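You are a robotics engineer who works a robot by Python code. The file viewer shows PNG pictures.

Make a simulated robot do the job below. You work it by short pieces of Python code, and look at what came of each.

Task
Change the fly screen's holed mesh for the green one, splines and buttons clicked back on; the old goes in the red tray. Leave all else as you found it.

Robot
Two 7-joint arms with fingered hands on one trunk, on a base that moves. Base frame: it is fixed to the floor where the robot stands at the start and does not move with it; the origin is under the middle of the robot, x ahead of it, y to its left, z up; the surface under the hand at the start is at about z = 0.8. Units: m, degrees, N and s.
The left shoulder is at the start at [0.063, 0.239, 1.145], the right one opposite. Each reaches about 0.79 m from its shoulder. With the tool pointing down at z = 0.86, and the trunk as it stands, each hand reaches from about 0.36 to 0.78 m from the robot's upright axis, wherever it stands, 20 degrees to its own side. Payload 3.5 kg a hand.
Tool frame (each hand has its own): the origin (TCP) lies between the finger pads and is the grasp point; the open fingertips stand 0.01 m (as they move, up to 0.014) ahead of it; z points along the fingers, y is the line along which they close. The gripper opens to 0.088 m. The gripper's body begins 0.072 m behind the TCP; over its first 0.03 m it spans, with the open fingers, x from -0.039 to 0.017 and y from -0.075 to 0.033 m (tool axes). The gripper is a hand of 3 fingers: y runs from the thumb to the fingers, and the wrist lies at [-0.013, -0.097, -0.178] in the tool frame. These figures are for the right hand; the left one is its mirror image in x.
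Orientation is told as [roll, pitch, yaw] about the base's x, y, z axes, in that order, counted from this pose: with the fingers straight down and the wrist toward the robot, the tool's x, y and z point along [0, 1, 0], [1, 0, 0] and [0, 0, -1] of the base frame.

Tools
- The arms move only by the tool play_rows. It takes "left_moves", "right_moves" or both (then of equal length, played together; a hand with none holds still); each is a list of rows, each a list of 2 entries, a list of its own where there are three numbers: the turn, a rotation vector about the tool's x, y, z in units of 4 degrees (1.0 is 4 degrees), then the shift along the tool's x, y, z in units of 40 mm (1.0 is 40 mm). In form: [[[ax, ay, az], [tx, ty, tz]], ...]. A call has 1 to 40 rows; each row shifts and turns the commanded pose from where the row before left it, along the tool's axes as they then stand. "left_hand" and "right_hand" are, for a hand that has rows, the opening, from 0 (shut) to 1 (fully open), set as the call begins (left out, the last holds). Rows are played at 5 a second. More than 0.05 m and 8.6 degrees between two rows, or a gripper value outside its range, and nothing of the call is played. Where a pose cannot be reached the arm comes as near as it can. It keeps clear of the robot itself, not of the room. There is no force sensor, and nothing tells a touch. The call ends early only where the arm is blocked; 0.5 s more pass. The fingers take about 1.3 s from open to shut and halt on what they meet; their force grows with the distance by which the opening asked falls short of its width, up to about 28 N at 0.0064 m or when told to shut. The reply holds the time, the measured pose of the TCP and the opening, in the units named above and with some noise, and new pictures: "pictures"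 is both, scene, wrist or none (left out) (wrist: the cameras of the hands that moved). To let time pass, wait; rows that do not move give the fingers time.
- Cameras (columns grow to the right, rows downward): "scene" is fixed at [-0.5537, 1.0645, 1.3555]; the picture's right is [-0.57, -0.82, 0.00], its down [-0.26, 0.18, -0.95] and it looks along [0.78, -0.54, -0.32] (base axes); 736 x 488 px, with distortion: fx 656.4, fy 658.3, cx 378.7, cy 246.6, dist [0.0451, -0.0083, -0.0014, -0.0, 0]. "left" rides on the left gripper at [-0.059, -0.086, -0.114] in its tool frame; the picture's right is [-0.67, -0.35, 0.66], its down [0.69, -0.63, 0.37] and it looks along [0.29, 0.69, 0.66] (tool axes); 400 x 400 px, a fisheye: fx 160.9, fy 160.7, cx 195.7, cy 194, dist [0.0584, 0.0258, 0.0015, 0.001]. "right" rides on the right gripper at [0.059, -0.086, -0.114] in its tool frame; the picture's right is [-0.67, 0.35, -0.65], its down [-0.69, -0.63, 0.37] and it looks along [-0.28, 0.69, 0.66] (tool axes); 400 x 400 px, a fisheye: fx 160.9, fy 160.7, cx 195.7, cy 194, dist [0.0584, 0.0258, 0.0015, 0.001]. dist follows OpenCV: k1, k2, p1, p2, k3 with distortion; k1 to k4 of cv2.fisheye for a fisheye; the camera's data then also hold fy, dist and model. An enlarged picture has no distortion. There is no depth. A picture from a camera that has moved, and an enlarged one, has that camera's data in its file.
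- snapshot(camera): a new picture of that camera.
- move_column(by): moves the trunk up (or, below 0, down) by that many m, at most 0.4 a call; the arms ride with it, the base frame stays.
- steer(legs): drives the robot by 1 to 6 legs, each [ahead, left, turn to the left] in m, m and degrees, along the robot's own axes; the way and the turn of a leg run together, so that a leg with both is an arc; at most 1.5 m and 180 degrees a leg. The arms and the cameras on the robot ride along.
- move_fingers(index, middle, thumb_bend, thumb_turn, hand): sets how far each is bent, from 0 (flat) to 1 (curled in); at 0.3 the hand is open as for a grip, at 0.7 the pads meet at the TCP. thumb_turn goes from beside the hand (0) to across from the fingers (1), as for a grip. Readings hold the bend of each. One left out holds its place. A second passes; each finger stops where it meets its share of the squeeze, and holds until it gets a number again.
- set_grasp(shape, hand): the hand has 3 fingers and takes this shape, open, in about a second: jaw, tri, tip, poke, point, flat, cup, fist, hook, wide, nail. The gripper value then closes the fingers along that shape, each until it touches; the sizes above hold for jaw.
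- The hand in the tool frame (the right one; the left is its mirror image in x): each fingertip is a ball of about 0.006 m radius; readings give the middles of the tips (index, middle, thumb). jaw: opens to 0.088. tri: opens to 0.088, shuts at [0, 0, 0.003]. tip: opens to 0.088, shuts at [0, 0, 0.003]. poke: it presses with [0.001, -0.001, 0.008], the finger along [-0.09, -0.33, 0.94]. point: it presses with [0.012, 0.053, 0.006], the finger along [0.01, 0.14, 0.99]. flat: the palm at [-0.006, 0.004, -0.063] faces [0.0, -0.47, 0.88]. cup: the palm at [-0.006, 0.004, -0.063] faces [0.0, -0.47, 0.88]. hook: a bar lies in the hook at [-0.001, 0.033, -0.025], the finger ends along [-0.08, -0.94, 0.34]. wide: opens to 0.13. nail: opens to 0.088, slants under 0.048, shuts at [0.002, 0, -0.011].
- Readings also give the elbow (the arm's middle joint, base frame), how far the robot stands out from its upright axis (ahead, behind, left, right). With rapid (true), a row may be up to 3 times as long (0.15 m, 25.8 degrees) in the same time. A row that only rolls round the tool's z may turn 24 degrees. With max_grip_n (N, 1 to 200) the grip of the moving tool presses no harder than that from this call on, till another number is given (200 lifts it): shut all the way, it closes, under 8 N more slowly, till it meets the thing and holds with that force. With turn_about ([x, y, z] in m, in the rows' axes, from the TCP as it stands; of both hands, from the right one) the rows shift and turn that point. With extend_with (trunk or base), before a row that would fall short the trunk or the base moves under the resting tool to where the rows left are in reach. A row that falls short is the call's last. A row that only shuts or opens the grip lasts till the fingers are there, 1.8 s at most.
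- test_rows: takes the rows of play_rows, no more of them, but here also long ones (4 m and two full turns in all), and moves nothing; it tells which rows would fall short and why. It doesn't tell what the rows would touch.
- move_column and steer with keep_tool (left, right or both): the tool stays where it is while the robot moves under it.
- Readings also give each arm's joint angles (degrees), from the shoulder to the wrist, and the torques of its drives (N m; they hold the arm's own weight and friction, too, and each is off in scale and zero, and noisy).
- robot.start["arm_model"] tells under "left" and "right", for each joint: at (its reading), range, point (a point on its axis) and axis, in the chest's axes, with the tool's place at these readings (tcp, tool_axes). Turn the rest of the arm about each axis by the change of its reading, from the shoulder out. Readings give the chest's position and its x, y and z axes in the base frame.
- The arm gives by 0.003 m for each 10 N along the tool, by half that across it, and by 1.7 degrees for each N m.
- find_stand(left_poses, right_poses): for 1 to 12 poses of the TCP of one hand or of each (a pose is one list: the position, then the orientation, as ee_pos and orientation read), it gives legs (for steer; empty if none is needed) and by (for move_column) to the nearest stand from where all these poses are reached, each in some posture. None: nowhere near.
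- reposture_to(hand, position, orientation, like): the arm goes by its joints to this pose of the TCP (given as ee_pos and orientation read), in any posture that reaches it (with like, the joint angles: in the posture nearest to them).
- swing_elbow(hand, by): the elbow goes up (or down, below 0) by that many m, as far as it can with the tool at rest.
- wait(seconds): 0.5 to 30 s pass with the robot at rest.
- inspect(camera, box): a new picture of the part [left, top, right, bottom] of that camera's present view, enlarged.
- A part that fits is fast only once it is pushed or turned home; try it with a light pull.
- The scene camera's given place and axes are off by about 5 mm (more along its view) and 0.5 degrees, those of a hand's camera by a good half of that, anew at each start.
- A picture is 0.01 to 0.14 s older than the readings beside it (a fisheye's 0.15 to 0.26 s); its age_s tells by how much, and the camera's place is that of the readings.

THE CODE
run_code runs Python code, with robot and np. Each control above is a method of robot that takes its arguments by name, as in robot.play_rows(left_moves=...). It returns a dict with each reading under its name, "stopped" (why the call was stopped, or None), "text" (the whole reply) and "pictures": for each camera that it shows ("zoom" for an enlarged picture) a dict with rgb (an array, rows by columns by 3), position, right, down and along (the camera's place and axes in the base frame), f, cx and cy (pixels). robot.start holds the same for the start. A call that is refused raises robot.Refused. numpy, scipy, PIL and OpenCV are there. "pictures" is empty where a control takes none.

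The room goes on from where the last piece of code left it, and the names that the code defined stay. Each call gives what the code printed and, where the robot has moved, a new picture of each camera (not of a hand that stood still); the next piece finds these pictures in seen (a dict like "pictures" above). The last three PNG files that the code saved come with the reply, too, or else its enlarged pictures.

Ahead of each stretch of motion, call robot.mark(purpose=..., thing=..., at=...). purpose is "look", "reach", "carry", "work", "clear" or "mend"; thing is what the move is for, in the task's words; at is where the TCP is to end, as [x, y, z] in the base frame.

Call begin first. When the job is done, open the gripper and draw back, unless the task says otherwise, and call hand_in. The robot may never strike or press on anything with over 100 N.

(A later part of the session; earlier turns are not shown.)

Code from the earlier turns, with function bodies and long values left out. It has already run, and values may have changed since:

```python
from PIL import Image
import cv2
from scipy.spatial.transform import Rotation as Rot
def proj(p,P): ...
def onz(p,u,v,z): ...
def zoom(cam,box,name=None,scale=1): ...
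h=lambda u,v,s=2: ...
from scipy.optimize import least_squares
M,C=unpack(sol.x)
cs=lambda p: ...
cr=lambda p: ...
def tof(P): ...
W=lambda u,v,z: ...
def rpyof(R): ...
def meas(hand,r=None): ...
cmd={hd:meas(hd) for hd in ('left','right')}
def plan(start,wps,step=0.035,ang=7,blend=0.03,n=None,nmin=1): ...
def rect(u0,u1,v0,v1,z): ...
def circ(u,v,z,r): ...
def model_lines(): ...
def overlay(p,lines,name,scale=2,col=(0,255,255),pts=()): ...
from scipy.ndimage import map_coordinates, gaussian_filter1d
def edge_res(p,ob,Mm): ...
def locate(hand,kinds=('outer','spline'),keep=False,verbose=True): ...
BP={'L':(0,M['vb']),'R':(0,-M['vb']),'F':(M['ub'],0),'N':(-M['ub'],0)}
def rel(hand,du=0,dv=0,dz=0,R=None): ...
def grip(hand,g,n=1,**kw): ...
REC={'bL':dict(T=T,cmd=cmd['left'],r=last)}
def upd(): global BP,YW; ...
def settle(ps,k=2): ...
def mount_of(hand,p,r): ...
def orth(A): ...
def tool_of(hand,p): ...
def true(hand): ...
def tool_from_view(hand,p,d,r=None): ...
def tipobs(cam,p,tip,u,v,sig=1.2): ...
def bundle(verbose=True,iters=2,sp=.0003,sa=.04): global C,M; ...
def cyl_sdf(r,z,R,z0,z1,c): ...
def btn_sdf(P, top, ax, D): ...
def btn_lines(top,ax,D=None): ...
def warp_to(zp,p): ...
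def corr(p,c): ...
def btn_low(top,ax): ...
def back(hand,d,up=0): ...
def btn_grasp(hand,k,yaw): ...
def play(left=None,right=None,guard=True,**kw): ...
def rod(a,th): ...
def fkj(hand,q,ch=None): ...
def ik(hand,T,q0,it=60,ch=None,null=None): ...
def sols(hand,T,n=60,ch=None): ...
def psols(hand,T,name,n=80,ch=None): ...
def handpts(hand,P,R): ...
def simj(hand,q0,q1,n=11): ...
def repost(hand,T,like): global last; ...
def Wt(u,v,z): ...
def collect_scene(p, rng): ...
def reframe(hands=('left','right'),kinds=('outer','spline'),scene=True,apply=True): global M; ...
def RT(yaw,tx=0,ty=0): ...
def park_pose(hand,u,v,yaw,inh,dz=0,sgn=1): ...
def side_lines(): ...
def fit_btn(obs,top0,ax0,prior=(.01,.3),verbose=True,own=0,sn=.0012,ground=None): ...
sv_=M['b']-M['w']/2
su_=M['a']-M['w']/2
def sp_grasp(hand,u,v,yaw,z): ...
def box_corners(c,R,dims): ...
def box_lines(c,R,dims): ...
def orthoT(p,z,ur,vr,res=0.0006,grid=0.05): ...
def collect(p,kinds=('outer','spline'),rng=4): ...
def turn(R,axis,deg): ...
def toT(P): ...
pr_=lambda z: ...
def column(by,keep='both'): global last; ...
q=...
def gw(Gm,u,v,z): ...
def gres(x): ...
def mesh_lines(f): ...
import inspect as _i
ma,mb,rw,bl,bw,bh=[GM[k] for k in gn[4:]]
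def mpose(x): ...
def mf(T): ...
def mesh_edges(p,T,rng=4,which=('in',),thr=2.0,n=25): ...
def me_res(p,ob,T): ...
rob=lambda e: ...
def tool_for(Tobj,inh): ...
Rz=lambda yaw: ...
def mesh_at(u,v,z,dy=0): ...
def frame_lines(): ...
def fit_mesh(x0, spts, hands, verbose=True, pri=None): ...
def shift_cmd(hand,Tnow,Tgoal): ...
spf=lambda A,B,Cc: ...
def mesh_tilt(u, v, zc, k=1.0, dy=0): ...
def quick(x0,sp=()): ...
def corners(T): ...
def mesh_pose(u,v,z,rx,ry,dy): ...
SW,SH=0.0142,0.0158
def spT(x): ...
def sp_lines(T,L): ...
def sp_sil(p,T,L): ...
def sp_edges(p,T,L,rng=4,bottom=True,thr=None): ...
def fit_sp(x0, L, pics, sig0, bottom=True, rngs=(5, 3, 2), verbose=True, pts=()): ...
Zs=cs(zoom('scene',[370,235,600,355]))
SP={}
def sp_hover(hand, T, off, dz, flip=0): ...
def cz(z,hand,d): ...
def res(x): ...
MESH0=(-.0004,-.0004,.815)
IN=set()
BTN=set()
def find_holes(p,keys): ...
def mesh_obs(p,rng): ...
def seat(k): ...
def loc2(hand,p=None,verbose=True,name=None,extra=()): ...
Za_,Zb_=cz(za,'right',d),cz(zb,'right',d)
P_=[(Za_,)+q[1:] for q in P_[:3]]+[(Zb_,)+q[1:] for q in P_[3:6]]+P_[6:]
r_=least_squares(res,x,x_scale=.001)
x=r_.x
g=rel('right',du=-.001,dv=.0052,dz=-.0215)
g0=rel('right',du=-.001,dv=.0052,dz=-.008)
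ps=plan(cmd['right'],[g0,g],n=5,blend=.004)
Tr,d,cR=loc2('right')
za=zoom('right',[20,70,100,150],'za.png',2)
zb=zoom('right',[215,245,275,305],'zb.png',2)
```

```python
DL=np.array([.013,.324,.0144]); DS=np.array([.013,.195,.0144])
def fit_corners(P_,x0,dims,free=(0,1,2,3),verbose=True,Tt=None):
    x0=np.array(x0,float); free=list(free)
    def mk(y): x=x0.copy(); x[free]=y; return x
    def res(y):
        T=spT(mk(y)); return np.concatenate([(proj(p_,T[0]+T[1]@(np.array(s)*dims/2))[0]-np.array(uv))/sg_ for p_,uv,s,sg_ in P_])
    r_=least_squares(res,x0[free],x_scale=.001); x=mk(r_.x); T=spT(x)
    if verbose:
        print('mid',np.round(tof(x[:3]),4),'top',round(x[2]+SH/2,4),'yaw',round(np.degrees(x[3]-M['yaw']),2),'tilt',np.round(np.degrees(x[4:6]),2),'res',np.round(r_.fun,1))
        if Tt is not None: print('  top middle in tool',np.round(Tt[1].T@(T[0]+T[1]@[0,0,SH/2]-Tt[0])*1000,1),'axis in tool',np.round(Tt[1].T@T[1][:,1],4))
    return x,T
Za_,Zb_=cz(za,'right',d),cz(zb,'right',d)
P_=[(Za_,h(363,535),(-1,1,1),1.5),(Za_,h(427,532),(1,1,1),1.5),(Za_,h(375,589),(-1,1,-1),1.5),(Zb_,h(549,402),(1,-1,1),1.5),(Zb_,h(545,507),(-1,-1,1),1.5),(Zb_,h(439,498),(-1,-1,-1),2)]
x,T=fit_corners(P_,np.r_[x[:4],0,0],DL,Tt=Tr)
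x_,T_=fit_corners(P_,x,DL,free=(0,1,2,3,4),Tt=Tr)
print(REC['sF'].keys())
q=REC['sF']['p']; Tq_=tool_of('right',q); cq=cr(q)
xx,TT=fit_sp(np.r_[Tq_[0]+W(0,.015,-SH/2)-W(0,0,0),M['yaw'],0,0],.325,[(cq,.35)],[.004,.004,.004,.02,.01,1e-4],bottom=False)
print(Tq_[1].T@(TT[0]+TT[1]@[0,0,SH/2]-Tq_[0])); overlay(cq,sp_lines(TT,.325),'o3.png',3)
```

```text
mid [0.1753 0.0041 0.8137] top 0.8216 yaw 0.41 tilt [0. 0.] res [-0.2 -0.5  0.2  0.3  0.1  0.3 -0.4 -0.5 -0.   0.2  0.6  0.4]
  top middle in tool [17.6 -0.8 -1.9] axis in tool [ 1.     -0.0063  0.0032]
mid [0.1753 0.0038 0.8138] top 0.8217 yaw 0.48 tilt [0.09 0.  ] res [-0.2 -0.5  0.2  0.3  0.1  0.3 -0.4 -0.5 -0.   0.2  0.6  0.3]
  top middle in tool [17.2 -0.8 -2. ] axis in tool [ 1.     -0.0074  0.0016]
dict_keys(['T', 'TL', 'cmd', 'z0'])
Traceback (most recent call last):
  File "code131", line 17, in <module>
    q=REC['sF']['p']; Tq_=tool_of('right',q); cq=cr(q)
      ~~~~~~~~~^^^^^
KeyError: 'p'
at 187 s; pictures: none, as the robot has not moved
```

```python
g=rel('right',du=-.0004,dz=.0008)
play(right=[g],quiet=True); 
robot.mark(purpose='carry',thing='far long spline',at=[float(v) for v in W(su_,-.0175,.830)])
grip('right',0.10,1)
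Tr,d,cR=loc2('right')
inh=(Tr[1].T@(T[0]-Tr[0]),Tr[1].T@T[1]); print(inh)
bias=Tr[0]-cmd['right'][0]
def cmd_for(Tobj,inh,bias): p,R=tool_for(Tobj,inh); return p-bias,R
Ts=seat('F')
up=rel('right',dz=.022); gh=cmd_for((Ts[0]+[0,0,.018],Ts[1]),inh,bias)
print(tof(up[0]),tof(gh[0]),rpyof(gh[1]))
ps=plan(cmd['right'],[rel('right',dz=.03),gh],step=.016,blend=.01)
play(right=settle(ps,3))
Tr,d,cR=loc2('right')
Tn=(Tr[0]+Tr[1]@inh[0],Tr[1]@inh[1])
overlay(cR,sp_lines(Tn,.325)+frame_lines(),'o3.png',3)
Zs=cs(zoom('scene',[380,235,520,325])); overlay(Zs,sp_lines(Tn,.325)+frame_lines(),'o1.png',2)
```

```text
right uvz [ 0.1775 -0.013   0.8186] rpy [-0.1, 0.1, 9.4] err_mm [-1.6  1.3 -1.8] rot [-0.1  0.1  0.2] w 0.01 
  tips [[0.0066, 0.0084, 0.0024], [-0.0089, 0.0114, 0.0032], [0.0002, -0.0114, 0.0021]] 
  q [97.2, 2.2, -106.9, 44.8, -123.5, 52.3, -120.7] tq [15.37, 3.52, 4.06, -2.46, -0.14, -0.17, 0.16] elb [0.3553, -0.1237, 1.1183]
t 188.3 stopped None chest [0.0149, -0.0134, 1.1498]
loc right uvz [ 0.1751 -0.0129  0.8209] rpy [0.2  0.16 9.53] true-cmd [-4.   1.   0.5] true-meas [-2.3 -0.3  2.3] | n 33 51 med [0.1, 0.19] [('F', [0.2, -0.2])]
(array([0.017 , 0.0002, 0.0072]), array([[ 0.0061,  1.    ,  0.0034],
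       [ 1.    , -0.006 , -0.0028],
       [-0.0028,  0.0036, -0.9999]]))
[ 0.1789 -0.0146  0.8424] [ 0.1096 -0.0187  0.8476] [0.2006 0.1607 9.1194]
right uvz [ 0.1071 -0.0172  0.8467] rpy [0.1, 0.5, 9.4] err_mm [-2.7  1.  -0.9] rot [-0.2  0.3  0.3] w 0.0109 
  tips [[0.0056, 0.0092, 0.0027], [-0.0086, 0.0104, 0.0034], [0.0002, -0.0116, 0.0021]] 
  q [106.1, 13.1, -109.8, 76.1, -134.1, 59.6, -100.0] tq [14.89, 3.78, 4.73, -2.96, -0.18, -0.07, 0.15] elb [0.3709, -0.1678, 1.182]
t 190.9 stopped None chest [0.0148, -0.0135, 1.1498]
loc right uvz [ 0.106  -0.0184  0.847 ] rpy [0.13 0.22 9.2 ] true-cmd [-3.6 -0.3 -0.6] true-meas [-0.9 -1.4  0.3] | n 34 73 med [0.31, 0.2] []
at 191 s; pictures: scene, right, o3.png, o1.png
```

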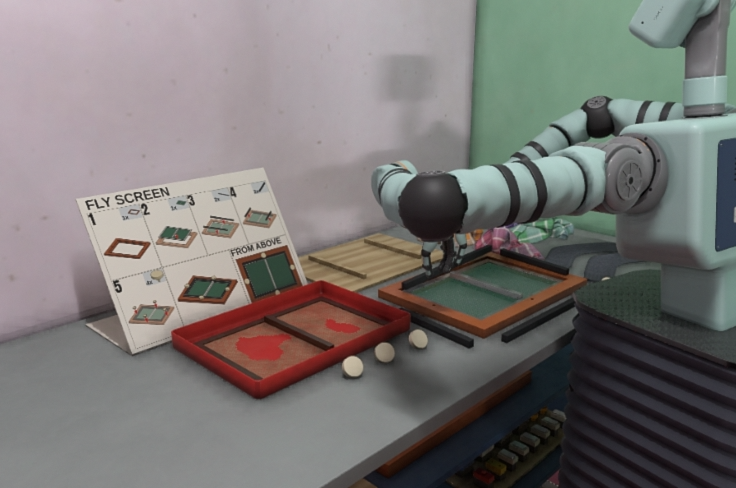

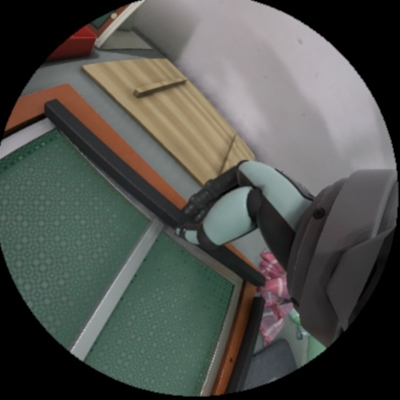

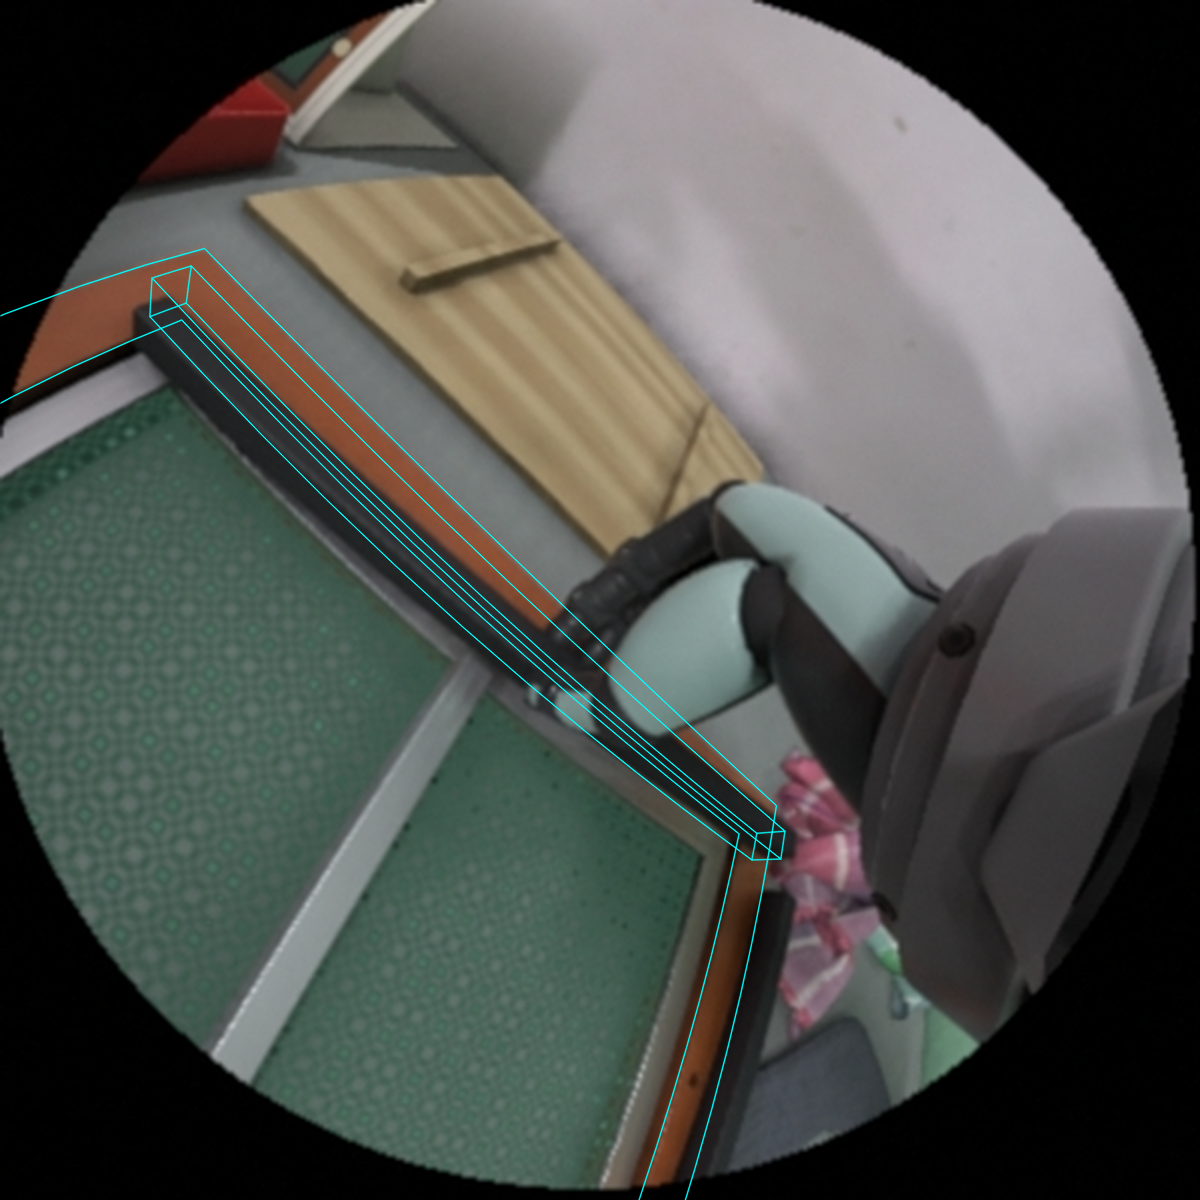

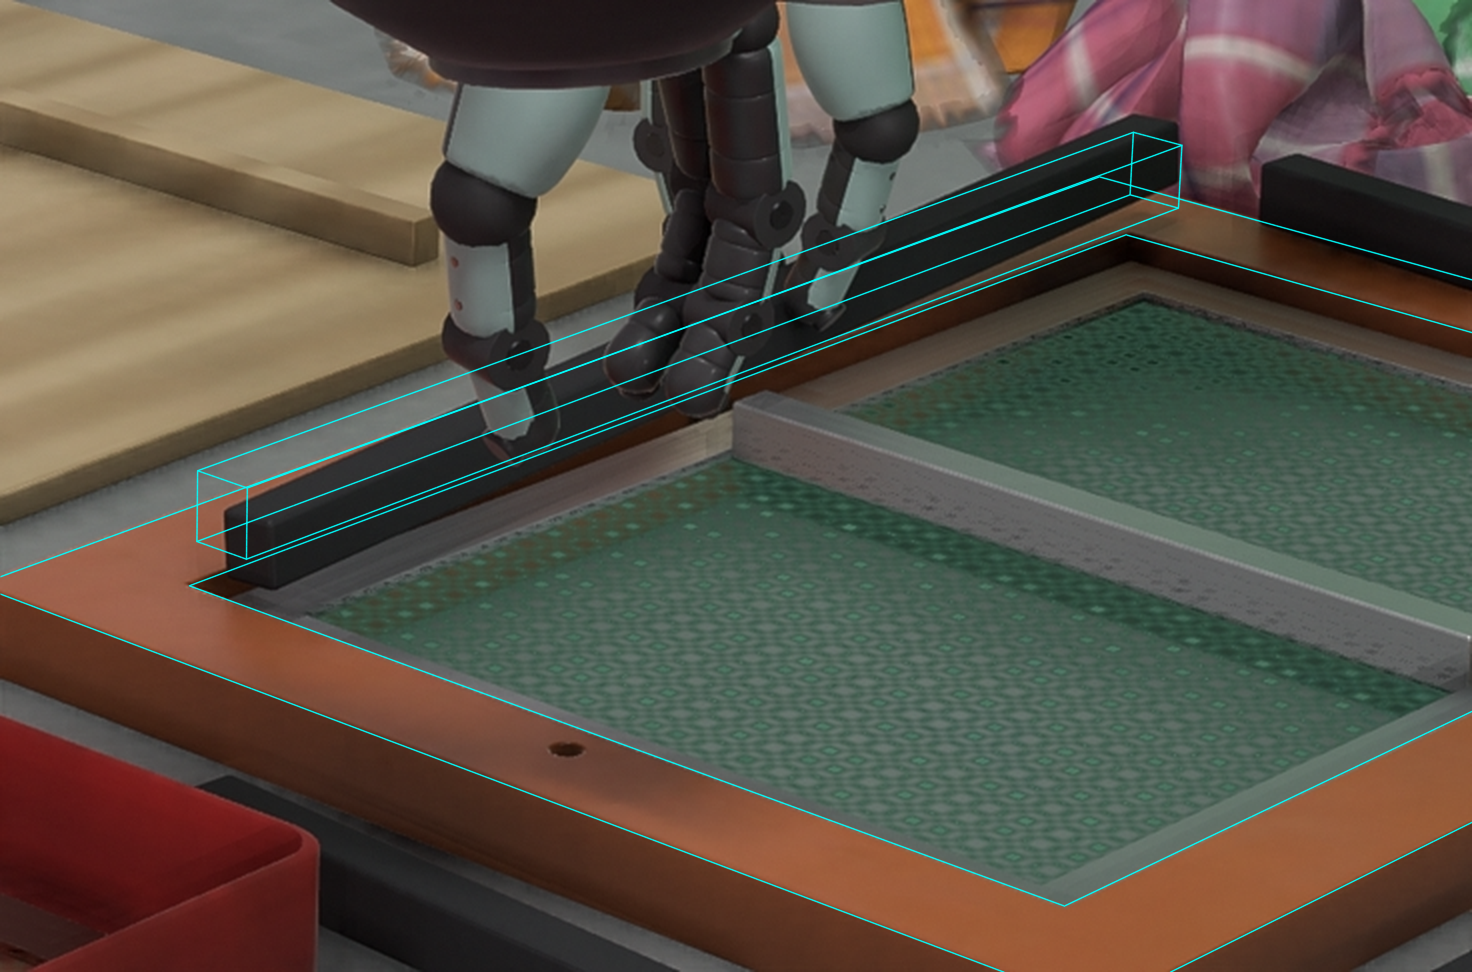

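```python
def zbox(p,P,half):
    uv=proj(p,P)[0]; W_,H_=p['rgb'].shape[1],p['rgb'].shape[0]; hx=half; hy=half if W_==H_ else half*2/3
    x=np.clip(uv[0],hx,W_-hx); y=np.clip(uv[1],hy,H_-hy); return [x-hx,y-hy,x+hx,y+hy]
PS=robot.snapshot(camera='scene')['pictures']['scene']; PSc=cs(PS)
def sp_views(T,L,hands,scene=True,half=28):
    # hands: {hand:(d,cam)}
    pics=[]
    for hd,(d,c) in hands.items():
        pics.append((c,.4))
        for s in (1,-1):
            P=T[0]+T[1]@[0,s*(L/2-.012),0]; uv=proj(c,P)[0]
            if np.hypot(*(uv-[c['cx'],c['cy']]))<178: pics.append((cz(zoom(hd,zbox(c,P,half)),hd,d),1.0))
    if scene:
        for s in (1,-1): pics.append((cs(zoom('scene',zbox(PSc,T[0]+T[1]@[0,s*(L/2-.02),0],45))),1.3))
    return pics
def montage(pics,lines,name,size=480):
    ims=[]
    for p_,s in pics:
        overlay(p_,lines,'_t.png',2); im=Image.open('_t.png'); ims.append(im.resize((int(im.width*size/im.height),size),Image.LANCZOS))
    rows=[[]]; w=0
    for im in ims:
        if w+im.width>1500: rows.append([]); w=0
        rows[-1].append(im); w+=im.width
    o=Image.new('RGB',(max(sum(i.width for i in r) for r in rows),size*len(rows)))
    for j,r in enumerate(rows):
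        x=0
        for im in r: o.paste(im,(x,j*size)); x+=im.width
    import os; os.remove('_t.png'); o.save(name)
P_=[(Zs,h(224,513),(1,1,1),1),(Zs,h(272,521),(-1,1,1),1),(Zs,h(272,588),(-1,1,-1),1),(Zs,h(1135,115),(1,-1,1),1),(Zs,h(1178,121),(-1,-1,1),1),(Zs,h(1177,183),(-1,-1,-1),1),
    (cR,h(134,310,3),(-1,1,1),.5),(cR,h(170,297,3),(1,1,1),.7),(cR,h(792,830,3),(1,-1,1),.7)]
x,T=fit_corners(P_,np.r_[Tn[0],M['yaw'],0,0],DL,free=range(6),Tt=Tr)
pics=sp_views(T,.325,{'right':(d,cR)})
x,T=fit_sp(x,.325,pics,[.003,.003,.003,.02,.02,.05],rngs=(3,2,1.5))
montage(pics,sp_lines(T,.325),'m.png')
```

```text
mid [ 0.1032 -0.0025  0.8391] top 0.847 yaw 1.34 tilt [-2.22  1.71] res [ 1.1 -0.5  0.4  2.5  1.6  1.3 -0.8 -0.5  0.3  1.6  0.6 -0.9  1.7 -3.1  0.9 -1.9  0.4 -0.1]
  top middle in tool [16.2 -2.7  0.1] axis in tool [ 0.9989 -0.0285  0.0412]
spline mid [ 0.102  -0.0034  0.8399] yaw 1.62 tilt [-2.39  0.3 ] top ends [ 0.1067 -0.1654  0.8546] [0.0974 0.1592 0.841 ] [(59, 0.28), (13, 1.22), (19, 0.62), (21, 2.4), (34, 1.74)]
at 191 s; pictures: m.png
```

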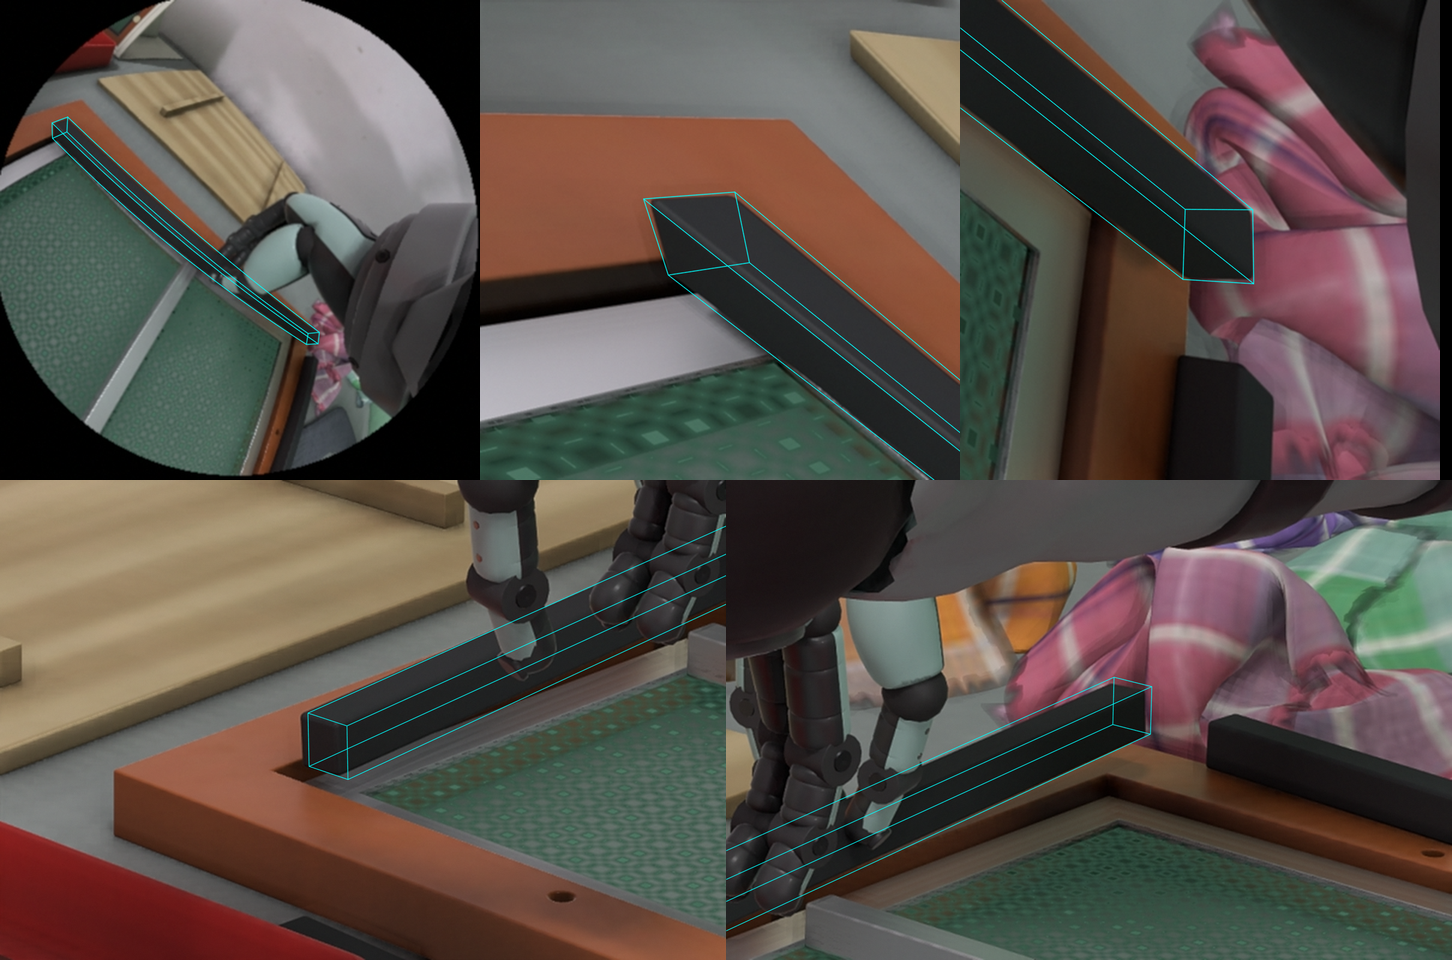

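```python
def hit_box(o,P,T,dims,infl=.0015):
    # does the sight line from o to each point P pass through the box?
    a=(o-T[0])@T[1]; b=(P-T[0])@T[1]; dd=b-a; hd=np.array(dims)/2+infl
    with np.errstate(divide='ignore',invalid='ignore'):
        t1=(-hd-a)/dd; t2=(hd-a)/dd
    lo=np.minimum(t1,t2).max(1); hi=np.maximum(t1,t2).min(1); return (lo<hi)&(lo<0.995)&(hi>0)
def scan(p,T,P0,P1,nin,wts,rng,thr,occ=(),chk=None,gap=9):
    # vectorised edge search along a local segment of the body T
    P0,P1,nin=map(np.array,(P0,P1,nin)); t=np.linspace(0,1,400); Pl=P0+(P1-P0)*t[:,None]; Pw=T[0]+Pl@T[1].T; o=np.array(p['position'])
    ok=(Pw-o)@np.array(p['along'])>.02
    if ok.sum()<2: return []
    Pl,Pw=Pl[ok],Pw[ok]; uv=proj(p,Pw); H,Wd=p['rgb'].shape[:2]; m=rng+5
    ok=(uv[:,0]>m)&(uv[:,0]<Wd-1-m)&(uv[:,1]>m)&(uv[:,1]<H-1-m)
    if p.get('model')=='fisheye': ok&=np.hypot(uv[:,0]-p['cx'],uv[:,1]-p['cy'])<186
    for Tb,dims in occ: ok&=~hit_box(o,Pw,Tb,dims)
    idx=[]; lastuv=None
    for i in np.nonzero(ok)[0]:
        if lastuv is None or np.linalg.norm(uv[i]-lastuv)>=gap: idx.append(i); lastuv=uv[i]
    if not idx: return []
    Pl,Pw,uv=Pl[idx],Pw[idx],uv[idx]; e=T[1]@(P1-P0); e/=np.linalg.norm(e)
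    dv=proj(p,Pw+e*1e-4)-uv; dv/=np.linalg.norm(dv,axis=1)[:,None]; nr=np.stack([-dv[:,1],dv[:,0]],1)
    nr*=np.sign(np.einsum('ij,ij->i',nr,proj(p,Pw+(T[1]@nin)*1e-4)-uv))[:,None]
    s=np.arange(-rng-3,rng+3.01,.1); rgb=p['rgb'].astype(float); pr=np.zeros((len(uv),len(s),3))
    for o_ in (-2,-1,0,1,2):
        xy=uv[:,None]+s[None,:,None]*nr[:,None]+o_*dv[:,None]
        for c in range(3): pr[...,c]+=map_coordinates(rgb[...,c],[xy[...,1],xy[...,0]],order=1,mode='nearest')/5
    g=gaussian_filter1d(pr@np.array(wts,float),7,order=1,axis=1)*10; g[:,:30]=0; g[:,-30:]=0; out=[]
    for k in range(len(uv)):
        i=int(np.argmax(g[k]))
        if g[k,i]>thr and 30<i<len(s)-31 and (chk is None or chk(pr[k,i+25],pr[k,i-25])): out.append((Pl[k],uv[k]+s[i]*nr[k],nr[k]))
    return out
orange=lambda c: c[0]>1.3*c[1] and c[0]>60
def frameT(m=None): m=m or M; return np.array([m['x0'],m['y0'],0.]),Rz(m['yaw'])
def frame_obs(p,Tf,rng,occ):
    A,B,a,b,z=[M[k] for k in ('A','B','a','b','z1')]; cam=Tf[1].T@(np.array(p['position'])-Tf[0]); out=[]; gap=7 if 'dist' in p else 16
    for ax in (0,1):
        for s in (-1,1):
            def seg(r,l,z):
                P0=np.zeros(3);P1=np.zeros(3); P0[ax]=P1[ax]=s*r; P0[1-ax]=-l+.003; P1[1-ax]=l-.003; P0[2]=P1[2]=z; return P0,P1
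            n=np.zeros(3); n[ax]=s; R_,L_=((A,B),(B,A))[ax]; r_,l_=((a,b),(b,a))[ax]; key=(('N','F'),('R','L'))[ax][s>0]
            if s*cam[ax]<R_: out+=[o+('o'+key,) for o in scan(p,Tf,*seg(R_,L_,z),-n,(1,-.5,-.5),rng,4,occ,lambda i,o:orange(i) and not orange(o),gap)]
            elif s*cam[ax]>R_+.05: out+=[o+('o'+key,) for o in scan(p,Tf,*seg(R_,L_,z),-n+[0,0,1],(1,0,0),rng,2.5,occ,lambda i,o:orange(i) and o[0]>1.2*o[1],gap)]
            if key in IN: continue
            if s*cam[ax]>r_: out+=[o+('r'+key,) for o in scan(p,Tf,*seg(r_,l_,z),n,(1,-.5,-.5),rng,4,occ,lambda i,o:orange(i) and not orange(o),gap)]
            elif s*cam[ax]<r_-.03: out+=[o+('r'+key,) for o in scan(p,Tf,*seg(r_,l_,z),n+[0,0,1],(1,0,0),rng,4,occ,lambda i,o:orange(i) and o[0]<.8*i[0],gap)]
    return out
def spl_obs(p,T,L,rng,occ=(),zmin=None):
    out=[]; gap=7 if 'dist' in p else 14
    for P0,P1,nin,ax,bot in sp_sil(p,T,L):
        if zmin is not None and ax!=2 and min((T[0]+T[1]@P0)[2],(T[0]+T[1]@P1)[2])<zmin: continue
        out+=[o+('s%d'%ax,) for o in scan(p,T,P0,P1,nin,(-.6,-.25,-.15),rng,3,occ,lambda i,o:i.max()<80 and i.max()-i.min()<14 and o.max()>1.45*i.max(),gap if ax==1 else gap/2.5)]
    return out
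OCC={}   # parked things that hide edges
def occs(Tf):
    bar=(Tf[0]+Tf[1]@[0,0,.8205],Tf[1]); o=[(bar,(2*bl,2*bw,.011))]
    o+=[(seat(k),(SW,.325 if k in 'FN' else .196,SH)) for k in IN]+list(OCC.values())
    o+=[((W(*BP[k],M['z3']-.005),Tf[1]),(.036,.036,.0104)) for k in BTN]
    return o
def joint(views,x0=None,L=.325,d0=None,sigf=(.001,.001,.004),sigx=(.003,.003,.003,.02,.02,.03),rngs=(1.6,1,.7),zmin=None,verbose=True,fz=False):
    # views: (camera name, raw picture)
    hs=sorted({c for c,_ in views if c!='scene'}); n=len(hs); y=np.zeros(12+6*n); has=x0 is not None
    y[:6]=x0 if has else 0; xp=y[:6].copy()
    for i,hd in enumerate(hs):
        if d0 and hd in d0: y[12+6*i:18+6*i]=d0[hd]
    def cam(y,c,p): return cs(p) if c=='scene' else corr(p,C[c]+y[12+6*hs.index(c):18+6*hs.index(c)])
    def TF(y):
        R=Rz(M['yaw']+y[8])@Rot.from_rotvec([y[10],y[11],0]).as_matrix(); c=np.array([M['x0']+y[6],M['y0']+y[7],M['z1']+y[9]]); return c-R@[0,0,M['z1']],R
    sgp=lambda c,p:.3 if p.get('model')=='fisheye' else (.35 if 'dist' in p else max(.5,p['f']*(.00045 if c!='scene' else .00018)))
    for k in rngs:
        OB=[]
        for c,p in views:
            q=cam(y,c,p); s=sgp(c,p); rng=float(np.clip(k*(2.5 if 'dist' in p else p['f']*(.011 if c!='scene' else .0016)),1.5,14)); oc=occs(TF(y))
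            of=frame_obs(q,TF(y),rng,oc+([(spT(y[:6]),(SW,L,SH))] if has else []))
            os_=spl_obs(q,spT(y[:6]),L,rng,zmin=zmin) if has else []
            OB.append((c,p,s,[tuple(np.array([o[j] for o in ob]) for j in range(4)) if ob else None for ob in (of,os_)]))
        def parts(y):
            R=[]
            for c,p,s,obs_ in OB:
                q=cam(y,c,p)
                for ob,T in zip(obs_,(TF(y),spT(y[:6]))):
                    R.append((np.einsum('ij,ij->i',proj(q,T[0]+ob[0]@T[1].T)-ob[1],ob[2]),s,ob[3],c) if ob else None)
            return R
        def res(y):
            r=[.5*rob(e[0]/e[1]) for e in parts(y) if e]+[y[6:9]/sigf,y[9:12]/((.003,.03,.03) if fz else 1e-5),(y[:6]-xp)/np.array(sigx)]
            for i in range(n): d=y[12+6*i:18+6*i]; r+=[d[:3]/np.radians(.15),d[3:]/.0015]
            return np.concatenate(r)
        y=least_squares(res,y,x_scale=.001).x
    m=dict(M); m['x0']+=y[6]; m['y0']+=y[7]; m['yaw']+=y[8]; Tf=frameT(m); out=dict(y=y,m=m,x=y[:6],T=spT(y[:6]),TF=TF(y),d={hd:y[12+6*i:18+6*i] for i,hd in enumerate(hs)},cams=[(cam(y,c,p),0) for c,p in views])
    out['tool']={hd:tool_from_view(hd,[p for c,p in views if c==hd][0],out['d'][hd]) for hd in hs}
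    if verbose:
        lf=lambda P:np.round(Tf[1].T@(P-Tf[0]),4); T=out['T']
        print('frame d',np.round([y[6]*1000,y[7]*1000,np.degrees(y[8])],2),('lift',np.round([y[9]*1000,*np.degrees(y[10:12])],2)) if fz else '',{hd:(lf(t[0]).tolist(),np.round((t[0]-cmd[hd][0])*1000,1).tolist()) for hd,t in out['tool'].items()})
        if has: print('spline mid',lf(T[0]),'yaw',round(np.degrees(y[3]-m['yaw']),2),'tilt',np.round(np.degrees(y[4:6]),2),'top ends',lf(T[0]+T[1]@[0,-L/2,SH/2]),lf(T[0]+T[1]@[0,L/2,SH/2]))
        if verbose>1:
            for e in parts(y):
                if e: print('  ',e[3],'sig %.1f'%e[1],{str(k):(int((e[2]==k).sum()),round(float(np.median(e[0][e[2]==k])),1)) for k in np.unique(e[2])})
    return out
def take(hands,pts,half=28,spts=None,shalf=45):
    V=[]
    for hd in hands:
        p=robot.snapshot(camera=hd)['pictures'][hd]; V.append((hd,p)); c=corr(p,C[hd])
        for P in pts:
            uv=proj(c,P)[0]
            if np.hypot(*(uv-[c['cx'],c['cy']]))<172 and (P-c['position'])@c['along']>.03: V.append((hd,zoom(hd,zbox(c,P,half))))
    for P in (pts if spts is None else spts): V.append(('scene',zoom('scene',zbox(PSc,P,shalf))))
    return V
OCC['R']=(SP['R'][1],(SW,.196,SH))
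ends=lambda T,L,m=.012:[T[0]+T[1]@[0,s*(L/2-m),0] for s in (1,-1)]
V=take(['right'],ends(T,.325)+[W(.05,.17,.82),W(.05,-.17,.82)],spts=ends(T,.325,.02)+[W(-.11,.16,.82),W(-.11,-.12,.82)])
J=joint(V,x,d0={'right':d},verbose=2)
montage(J['cams'][1:],sp_lines(J['T'],.325)+frame_lines(),'m.png',360)
```

```text
frame d [-0.15  0.02 -0.06]  {'right': ([0.1079, -0.0179, 0.8461], [-2.0, 0.4, -1.5])}
spline mid [ 0.1031 -0.0054  0.8398] yaw 2.44 tilt [-1.61  1.15] top ends [ 0.1102 -0.1675  0.8523] [0.0963 0.1571 0.8432]
   right sig 0.3 {'oF': (28, -0.1), 'oL': (4, -0.4), 'oR': (1, -0.3), 'rL': (3, -0.3), 'rR': (14, 0.1)}
   right sig 0.3 {'s0': (5, -0.4), 's1': (64, -0.1), 's2': (6, -0.1)}
   right sig 0.5 {'oF': (10, -0.1), 'oL': (14, 0.0)}
   right sig 0.5 {'s0': (8, 0.2), 's1': (24, 0.0)}
   right sig 0.5 {'oF': (9, 0.0), 'oR': (3, -1.6), 'rR': (12, -0.2)}
   right sig 0.5 {'s0': (7, 0.6), 's1': (26, -0.2), 's2': (7, -0.3)}
   right sig 0.5 {'oR': (2, -1.1), 'rR': (22, 0.0)}
   scene sig 1.0 {'oF': (12, 0.8), 'oL': (30, -0.3), 'rF': (1, -2.3), 'rL': (29, -0.7)}
   scene sig 1.0 {'s0': (1, 6.3), 's1': (34, -0.5)}
   scene sig 1.0 {'oR': (1, 1.3), 'rF': (1, -2.9), 'rR': (18, -1.6)}
   scene sig 1.0 {'s0': (5, -0.6), 's1': (44, -1.0), 's2': (6, -0.4)}
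   scene sig 1.0 {'oL': (24, -0.1), 'oN': (21, -0.3), 'rL': (23, -0.7), 'rN': (23, -0.9)}
   scene sig 1.0 {'oN': (36, -0.5), 'oR': (9, 1.1), 'rN': (28, -1.0), 'rR': (28, -1.2)}
at 191 s; pictures: m.png
```

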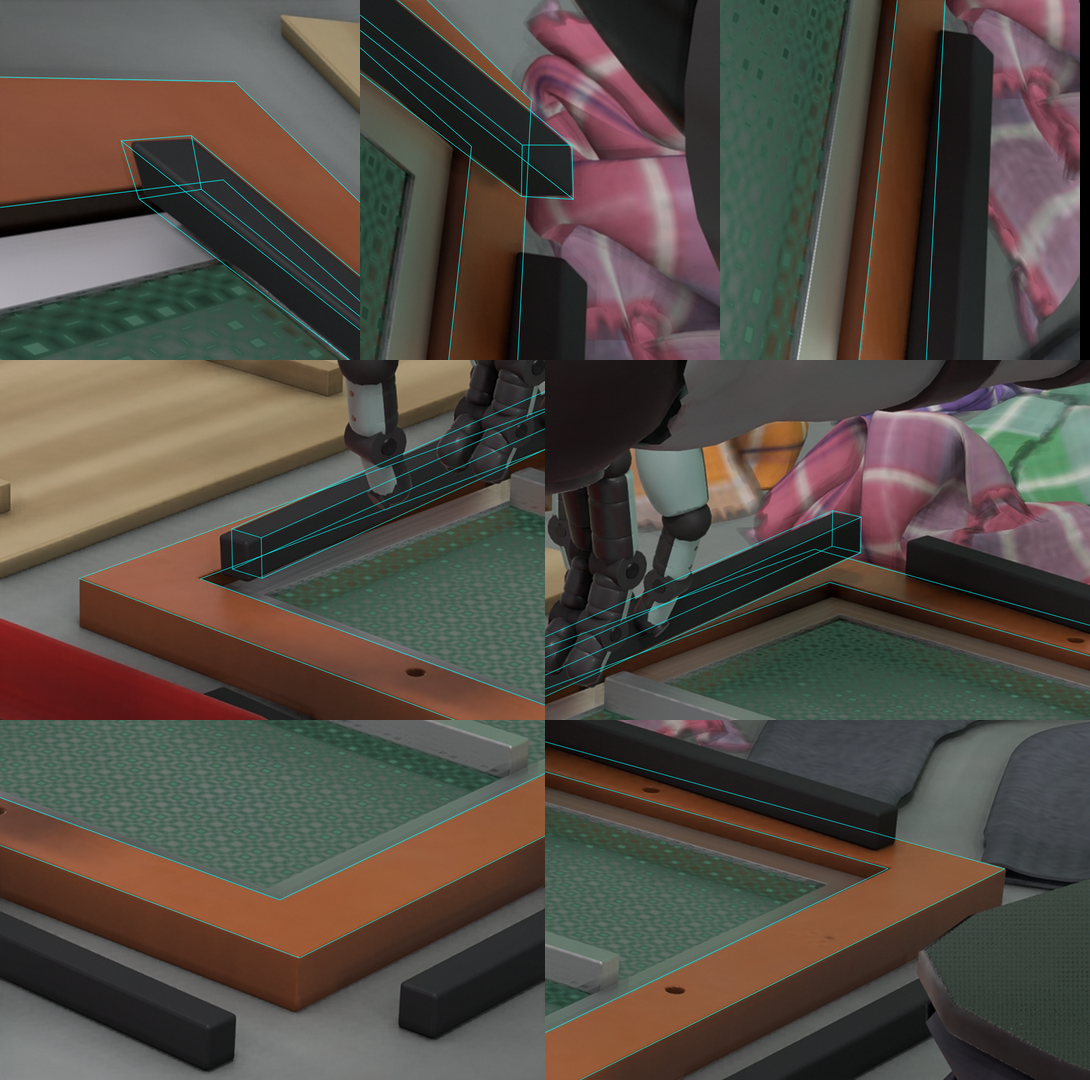

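```python
b1=zbox(PSc,ends(T,.325,.005)[0],30); b2=zbox(PSc,ends(T,.325,.005)[1],30)
s0=[zoom('scene',b) for b in (b1,b2)]; r0=[zoom('right',zbox(cR,P,24)) for P in ends(T,.325,.005)]
last=robot.wait(seconds=0.5)
s1=[zoom('scene',b) for b in (b1,b2)]; r1=[zoom('right',zbox(cR,P,24)) for P in ends(T,.325,.005)]
Image.fromarray(np.vstack([np.hstack([s0[0]['rgb'],s0[1]['rgb']]),np.hstack([s1[0]['rgb'],s1[1]['rgb']])])).save('a.png')
Image.fromarray(np.vstack([np.hstack([r0[0]['rgb'],r0[1]['rgb']]),np.hstack([r1[0]['rgb'],r1[1]['rgb']])])).resize((1200,1200),Image.LANCZOS).save('b.png')
print(s0[0]['rgb'].shape,last['right_fingertips'],last['right_width'])
```

```text
(486, 736, 3) [[0.0054, 0.0093, 0.0031], [-0.0086, 0.0104, 0.0034], [0.0002, -0.0116, 0.0021]] 0.0095
at 191 s; pictures: scene, a.png, b.png
```

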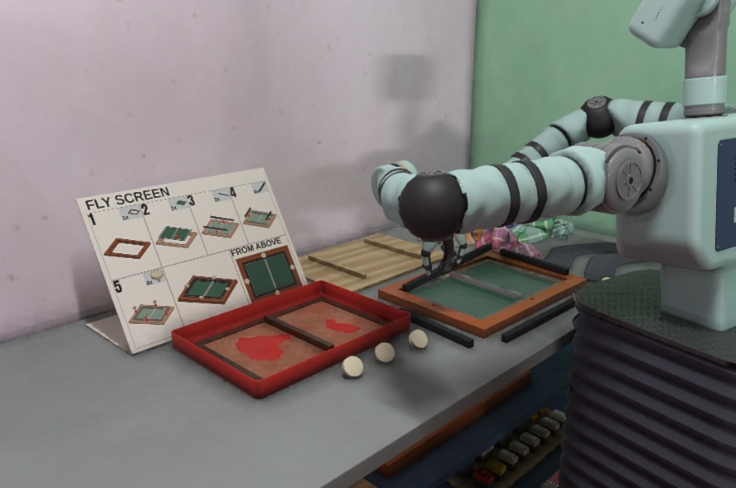

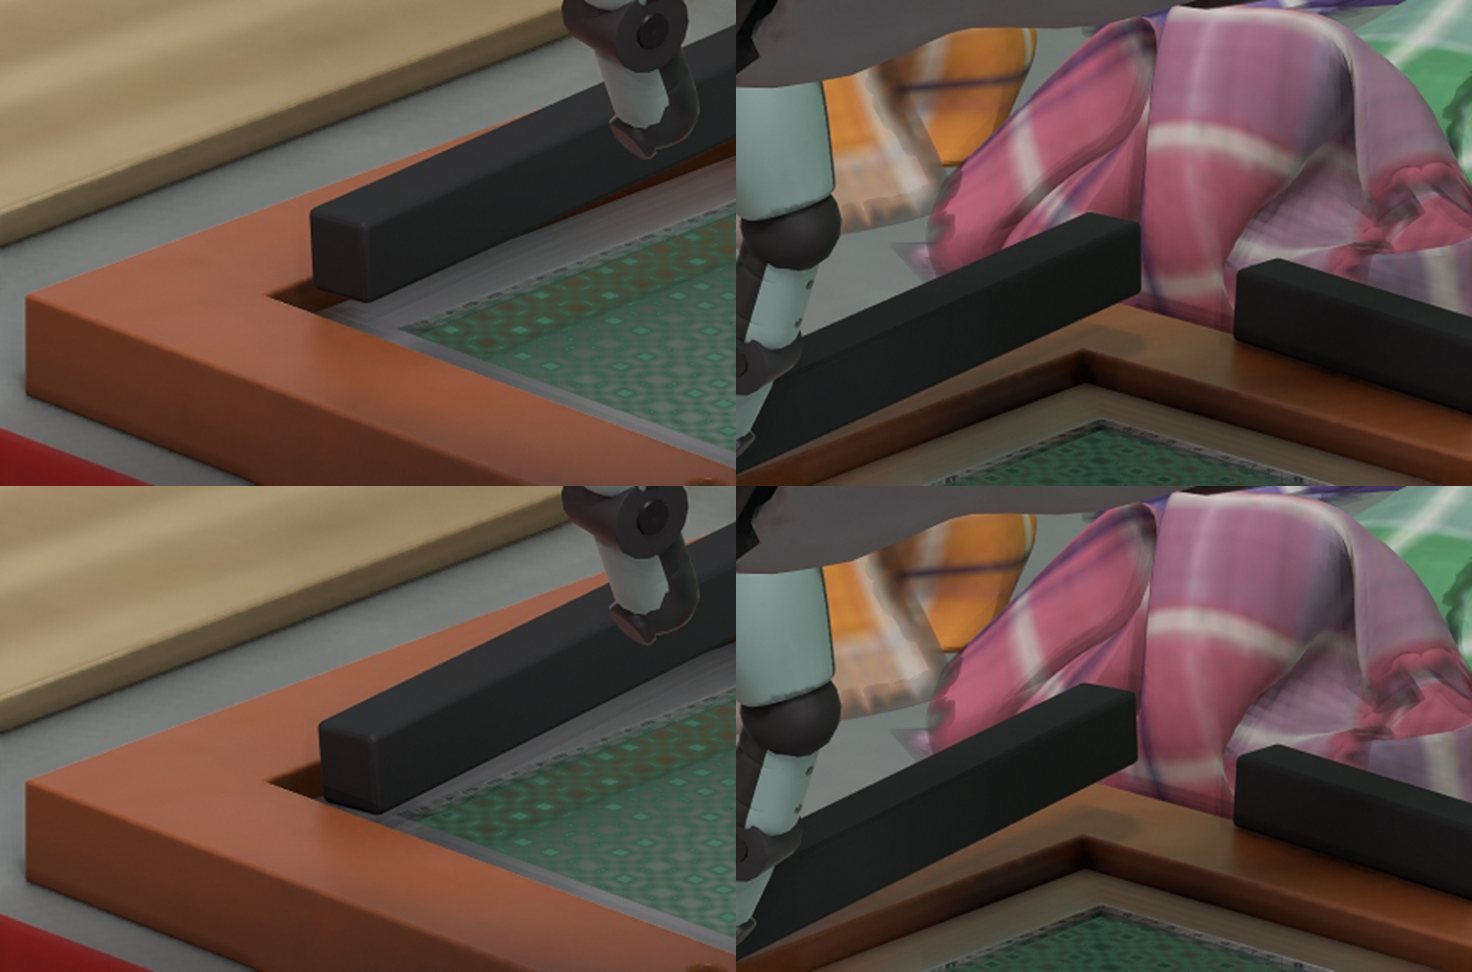

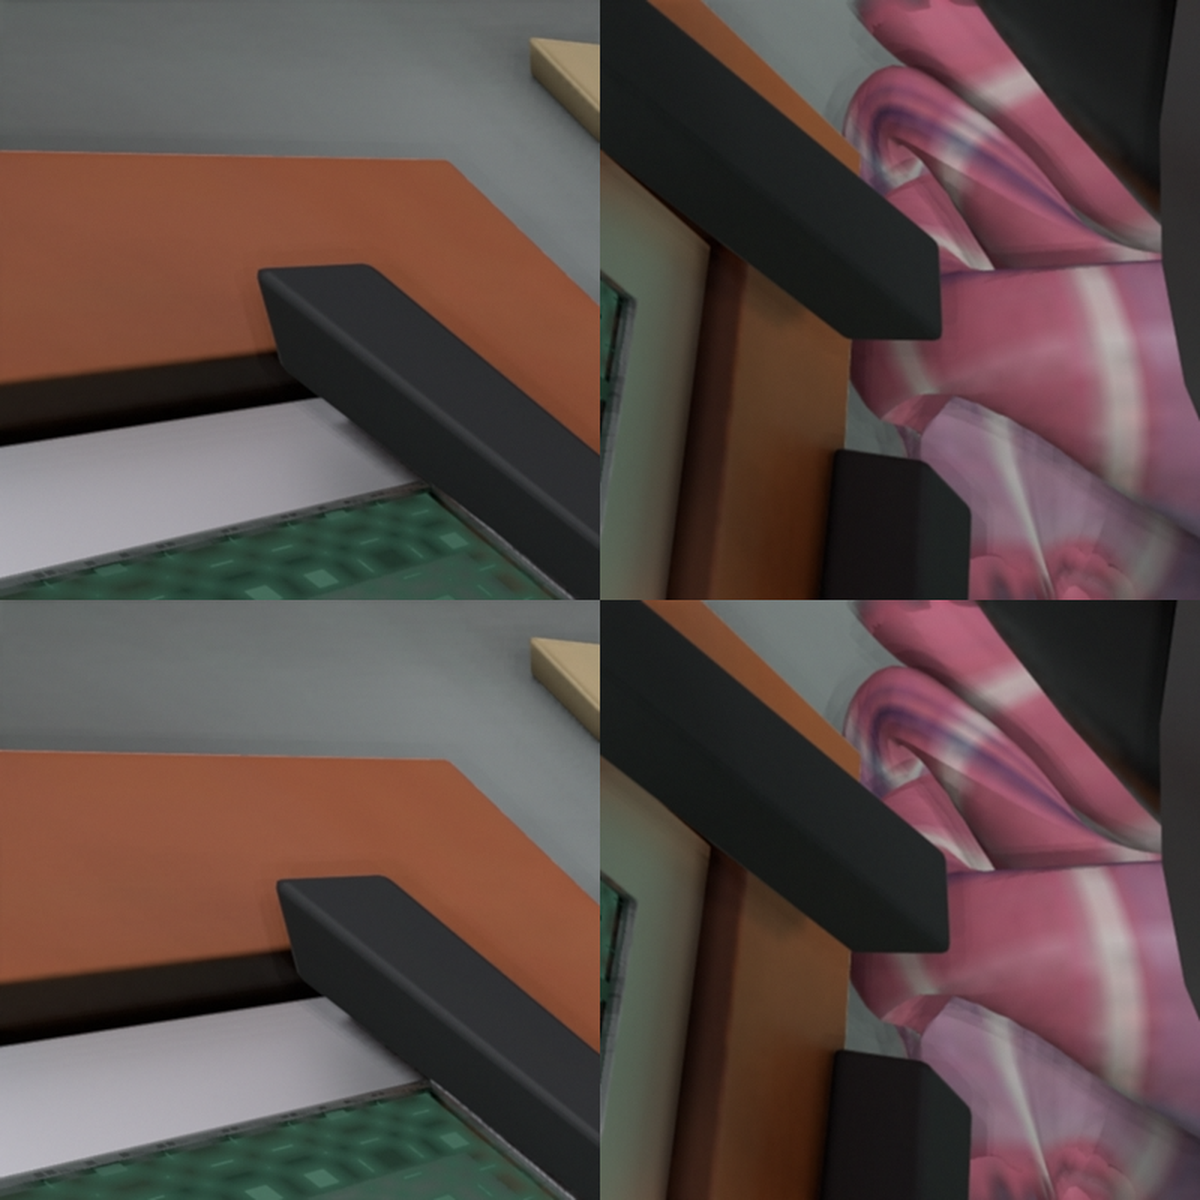

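```python
M['a']=.1139; M['b']=.1634; a_,b_=M['a'],M['b']; LL=.3258
src=_i.getsource(joint).replace("verbose=True,fz=False):","verbose=True,fz=False,scams=None):").replace("zmin=zmin) if has else []","zmin=zmin) if has and (scams is None or c in scams) else []")
exec(src)
S1=[cs(z) for z in s1]; R1=[cz(z,'right',J['d']['right']) for z in r1]; Tr=J['tool']['right']
Ph=[(R1[0],h(276,280,1.5),(-1,1,1),1),(R1[0],h(386,275,1.5),(1,1,1),1),(R1[0],h(299,375,1.5),(-1,1,-1),1),(R1[1],h(345,256,1.5),(1,-1,1),1),(R1[1],h(350,353,1.5),(-1,-1,1),1),(R1[1],h(255,350,1.5),(-1,-1,-1),1)]
Ps=[(S1[0],(318,239),(1,1,1),1),(S1[0],(373,251),(-1,1,1),1),(S1[0],(379,328),(-1,1,-1),1),(S1[0],(323,313),(1,1,-1),1),(S1[1],(350,197),(1,-1,1),1),(S1[1],(400,205),(-1,-1,1),1),(S1[1],(402,275),(-1,-1,-1),1)]
DL=np.array([.0134,.325,.0148])
xh,Th=fit_corners(Ph,J['x'],DL,free=range(6),Tt=Tr)
xs_,Ts_=fit_corners(Ps,J['x'],DL,free=range(6),Tt=Tr)
xb,Tb=fit_corners(Ph+Ps,J['x'],DL,free=range(6),Tt=Tr)
for T_ in (Th,Ts_,Tb): print([np.round(tof(T_[0]+T_[1]@[0,s*LL/2,-SH/2]),4) for s in (1,-1)])
```

```text
mid [ 0.1037 -0.003   0.8389] top 0.8468 yaw 1.1 tilt [-2.99  2.39] res [-1.6  0.1  1.5 -0.6  0.4  0.6  0.6 -1.9 -0.1  0.6 -0.7  1.1]
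  top middle in tool [15.5 -3.7 -0.6] axis in tool [ 0.9984 -0.0224  0.0548]
mid [ 0.1113 -0.0129  0.8338] top 0.8417 yaw 1.4 tilt [-3.82  3.46] res [-0.3 -1.3 -0.4  1.3 -0.2 -0.   1.  -0.  -2.5 -0.4  1.   1.6  1.5 -1.1]
  top middle in tool [5.6 4.1 4.4] axis in tool [ 0.9973 -0.0285  0.0694]
mid [ 0.1034 -0.0031  0.8384] top 0.8463 yaw 1.43 tilt [-3.39  4.03] res [-6.2  8.2 -3.1  8.1 -5.8  8.6  2.5 -6.2  3.8 -3.8  3.4 -0.7 -5.6 -5.6 -5.1 -3.6 -4.7 -3.8 -4.  -3.2  0.8  2.7  4.7  4.1  5.5  2.2]
  top middle in tool [15.4 -3.8 -0.1] axis in tool [ 0.9978 -0.029   0.0618]
[array([0.1001, 0.1593, 0.8225]), array([ 0.1067, -0.166 ,  0.8395])]
[array([0.1065, 0.149 , 0.8151]), array([ 0.1151, -0.176 ,  0.8368])]
[array([0.0984, 0.159 , 0.8209]), array([ 0.1072, -0.1661,  0.8402])]
at 191 s; pictures: none, as the robot has not moved
```

```python
def turn_about(pose,P,axis,deg):
    dR=Rot.from_rotvec(np.array(axis,float)*np.radians(deg)).as_matrix(); return P+dR@(pose[0]-P),dR@pose[1]
g1=rel('right',du=.0005,dz=-.003)
g2=turn_about(rel('right',du=.002,dv=.0025,dz=-.004),Tb[0],[0,0,1],-2.4)
ps=[g1]+plan(g1,[g2],n=4)
play(right=settle(ps,3))
x0=xb.copy(); x0[:3]=W(.1054,-.0006,.8345); x0[3]=M['yaw']-.005; x0[4]=np.radians(-4); x0[5]=.03
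def look_long(x0,L,hand='right',more=(),zmin=None,**kw):
    T=spT(x0); s=np.sign(tof(T[0])[0])
    V=take([hand]+list(more),ends(T,L)+[W(s*.05,.17,.82),W(s*.05,-.17,.82)],spts=ends(T,L,.02)+[W(-.11*s,.16,.82),W(-.11*s,-.12,.82)])
    J=joint(V,x0,L,zmin=zmin,**kw); J['V']=V
    montage([c for c,v in zip(J['cams'],V)][1:],sp_lines(J['T'],L)+frame_lines(),'m.png',420); return J
J=look_long(x0,LL,d0=J['d'],zmin=.823,verbose=2)
```

```text
right uvz [ 0.1086 -0.0161  0.8434] rpy [0.0, 0.5, 7.1] err_mm [-2.4  0.1 -0.2] rot [-0.2  0.3  0.4] w 0.0105 
  tips [[0.0058, 0.0098, 0.0033], [-0.0093, 0.0115, 0.0034], [0.0006, -0.0126, 0.0017]] 
  q [105.7, 11.5, -110.0, 74.2, -134.0, 61.0, -99.1] tq [14.95, 4.2, 4.94, -2.25, -0.25, -0.05, 0.15] elb [0.3689, -0.1577, 1.1744]
t 193.2 stopped None chest [0.0148, -0.0135, 1.1498]
frame d [ 0.04 -0.12 -0.07]  {'right': ([0.1095, -0.0159, 0.8419], [-1.6, 0.1, -1.7])}
spline mid [0.1059 0.0007 0.8342] yaw 0.04 tilt [-2.79  0.88] top ends [ 0.1062 -0.1617  0.85  ] [0.1058 0.1638 0.8342]
   right sig 0.3 {'oF': (28, -0.0), 'oL': (3, -0.4), 'oR': (1, -0.2), 'rL': (3, 0.0), 'rR': (14, 0.1)}
   right sig 0.3 {'s0': (5, -0.5), 's1': (31, -0.0), 's2': (5, -0.4)}
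   right sig 0.5 {'oF': (12, 0.1), 'oL': (12, -0.0), 'rL': (7, -2.1)}
   right sig 0.5 {'s0': (8, 0.0), 's1': (14, -0.1), 's2': (7, -2.7)}
   right sig 0.5 {'oF': (8, 0.1), 'oR': (3, -0.3), 'rR': (11, -0.1)}
   right sig 0.5 {'s0': (7, 0.0), 's1': (16, -0.1), 's2': (7, -2.0)}
   right sig 0.5 {'oR': (1, -0.1), 'rR': (22, -0.0)}
   scene sig 1.0 {'oF': (21, 0.4), 'oL': (34, 0.0), 'rL': (27, -0.3)}
   scene sig 1.0 {'s1': (19, 0.3), 's2': (4, 0.1)}
   scene sig 1.0 {'oR': (2, -0.2), 'rR': (19, -1.0)}
   scene sig 1.0 {'s0': (4, 1.3), 's1': (18, 0.2), 's2': (6, -0.0)}
   scene sig 1.0 {'oL': (24, 0.2), 'oN': (21, 0.2), 'rL': (23, -0.2), 'rN': (23, -0.2)}
   scene sig 1.0 {'oN': (36, -0.1), 'oR': (9, 1.0), 'rN': (29, -0.2), 'rR': (28, -0.4)}
at 193 s; pictures: scene, right, m.png
```

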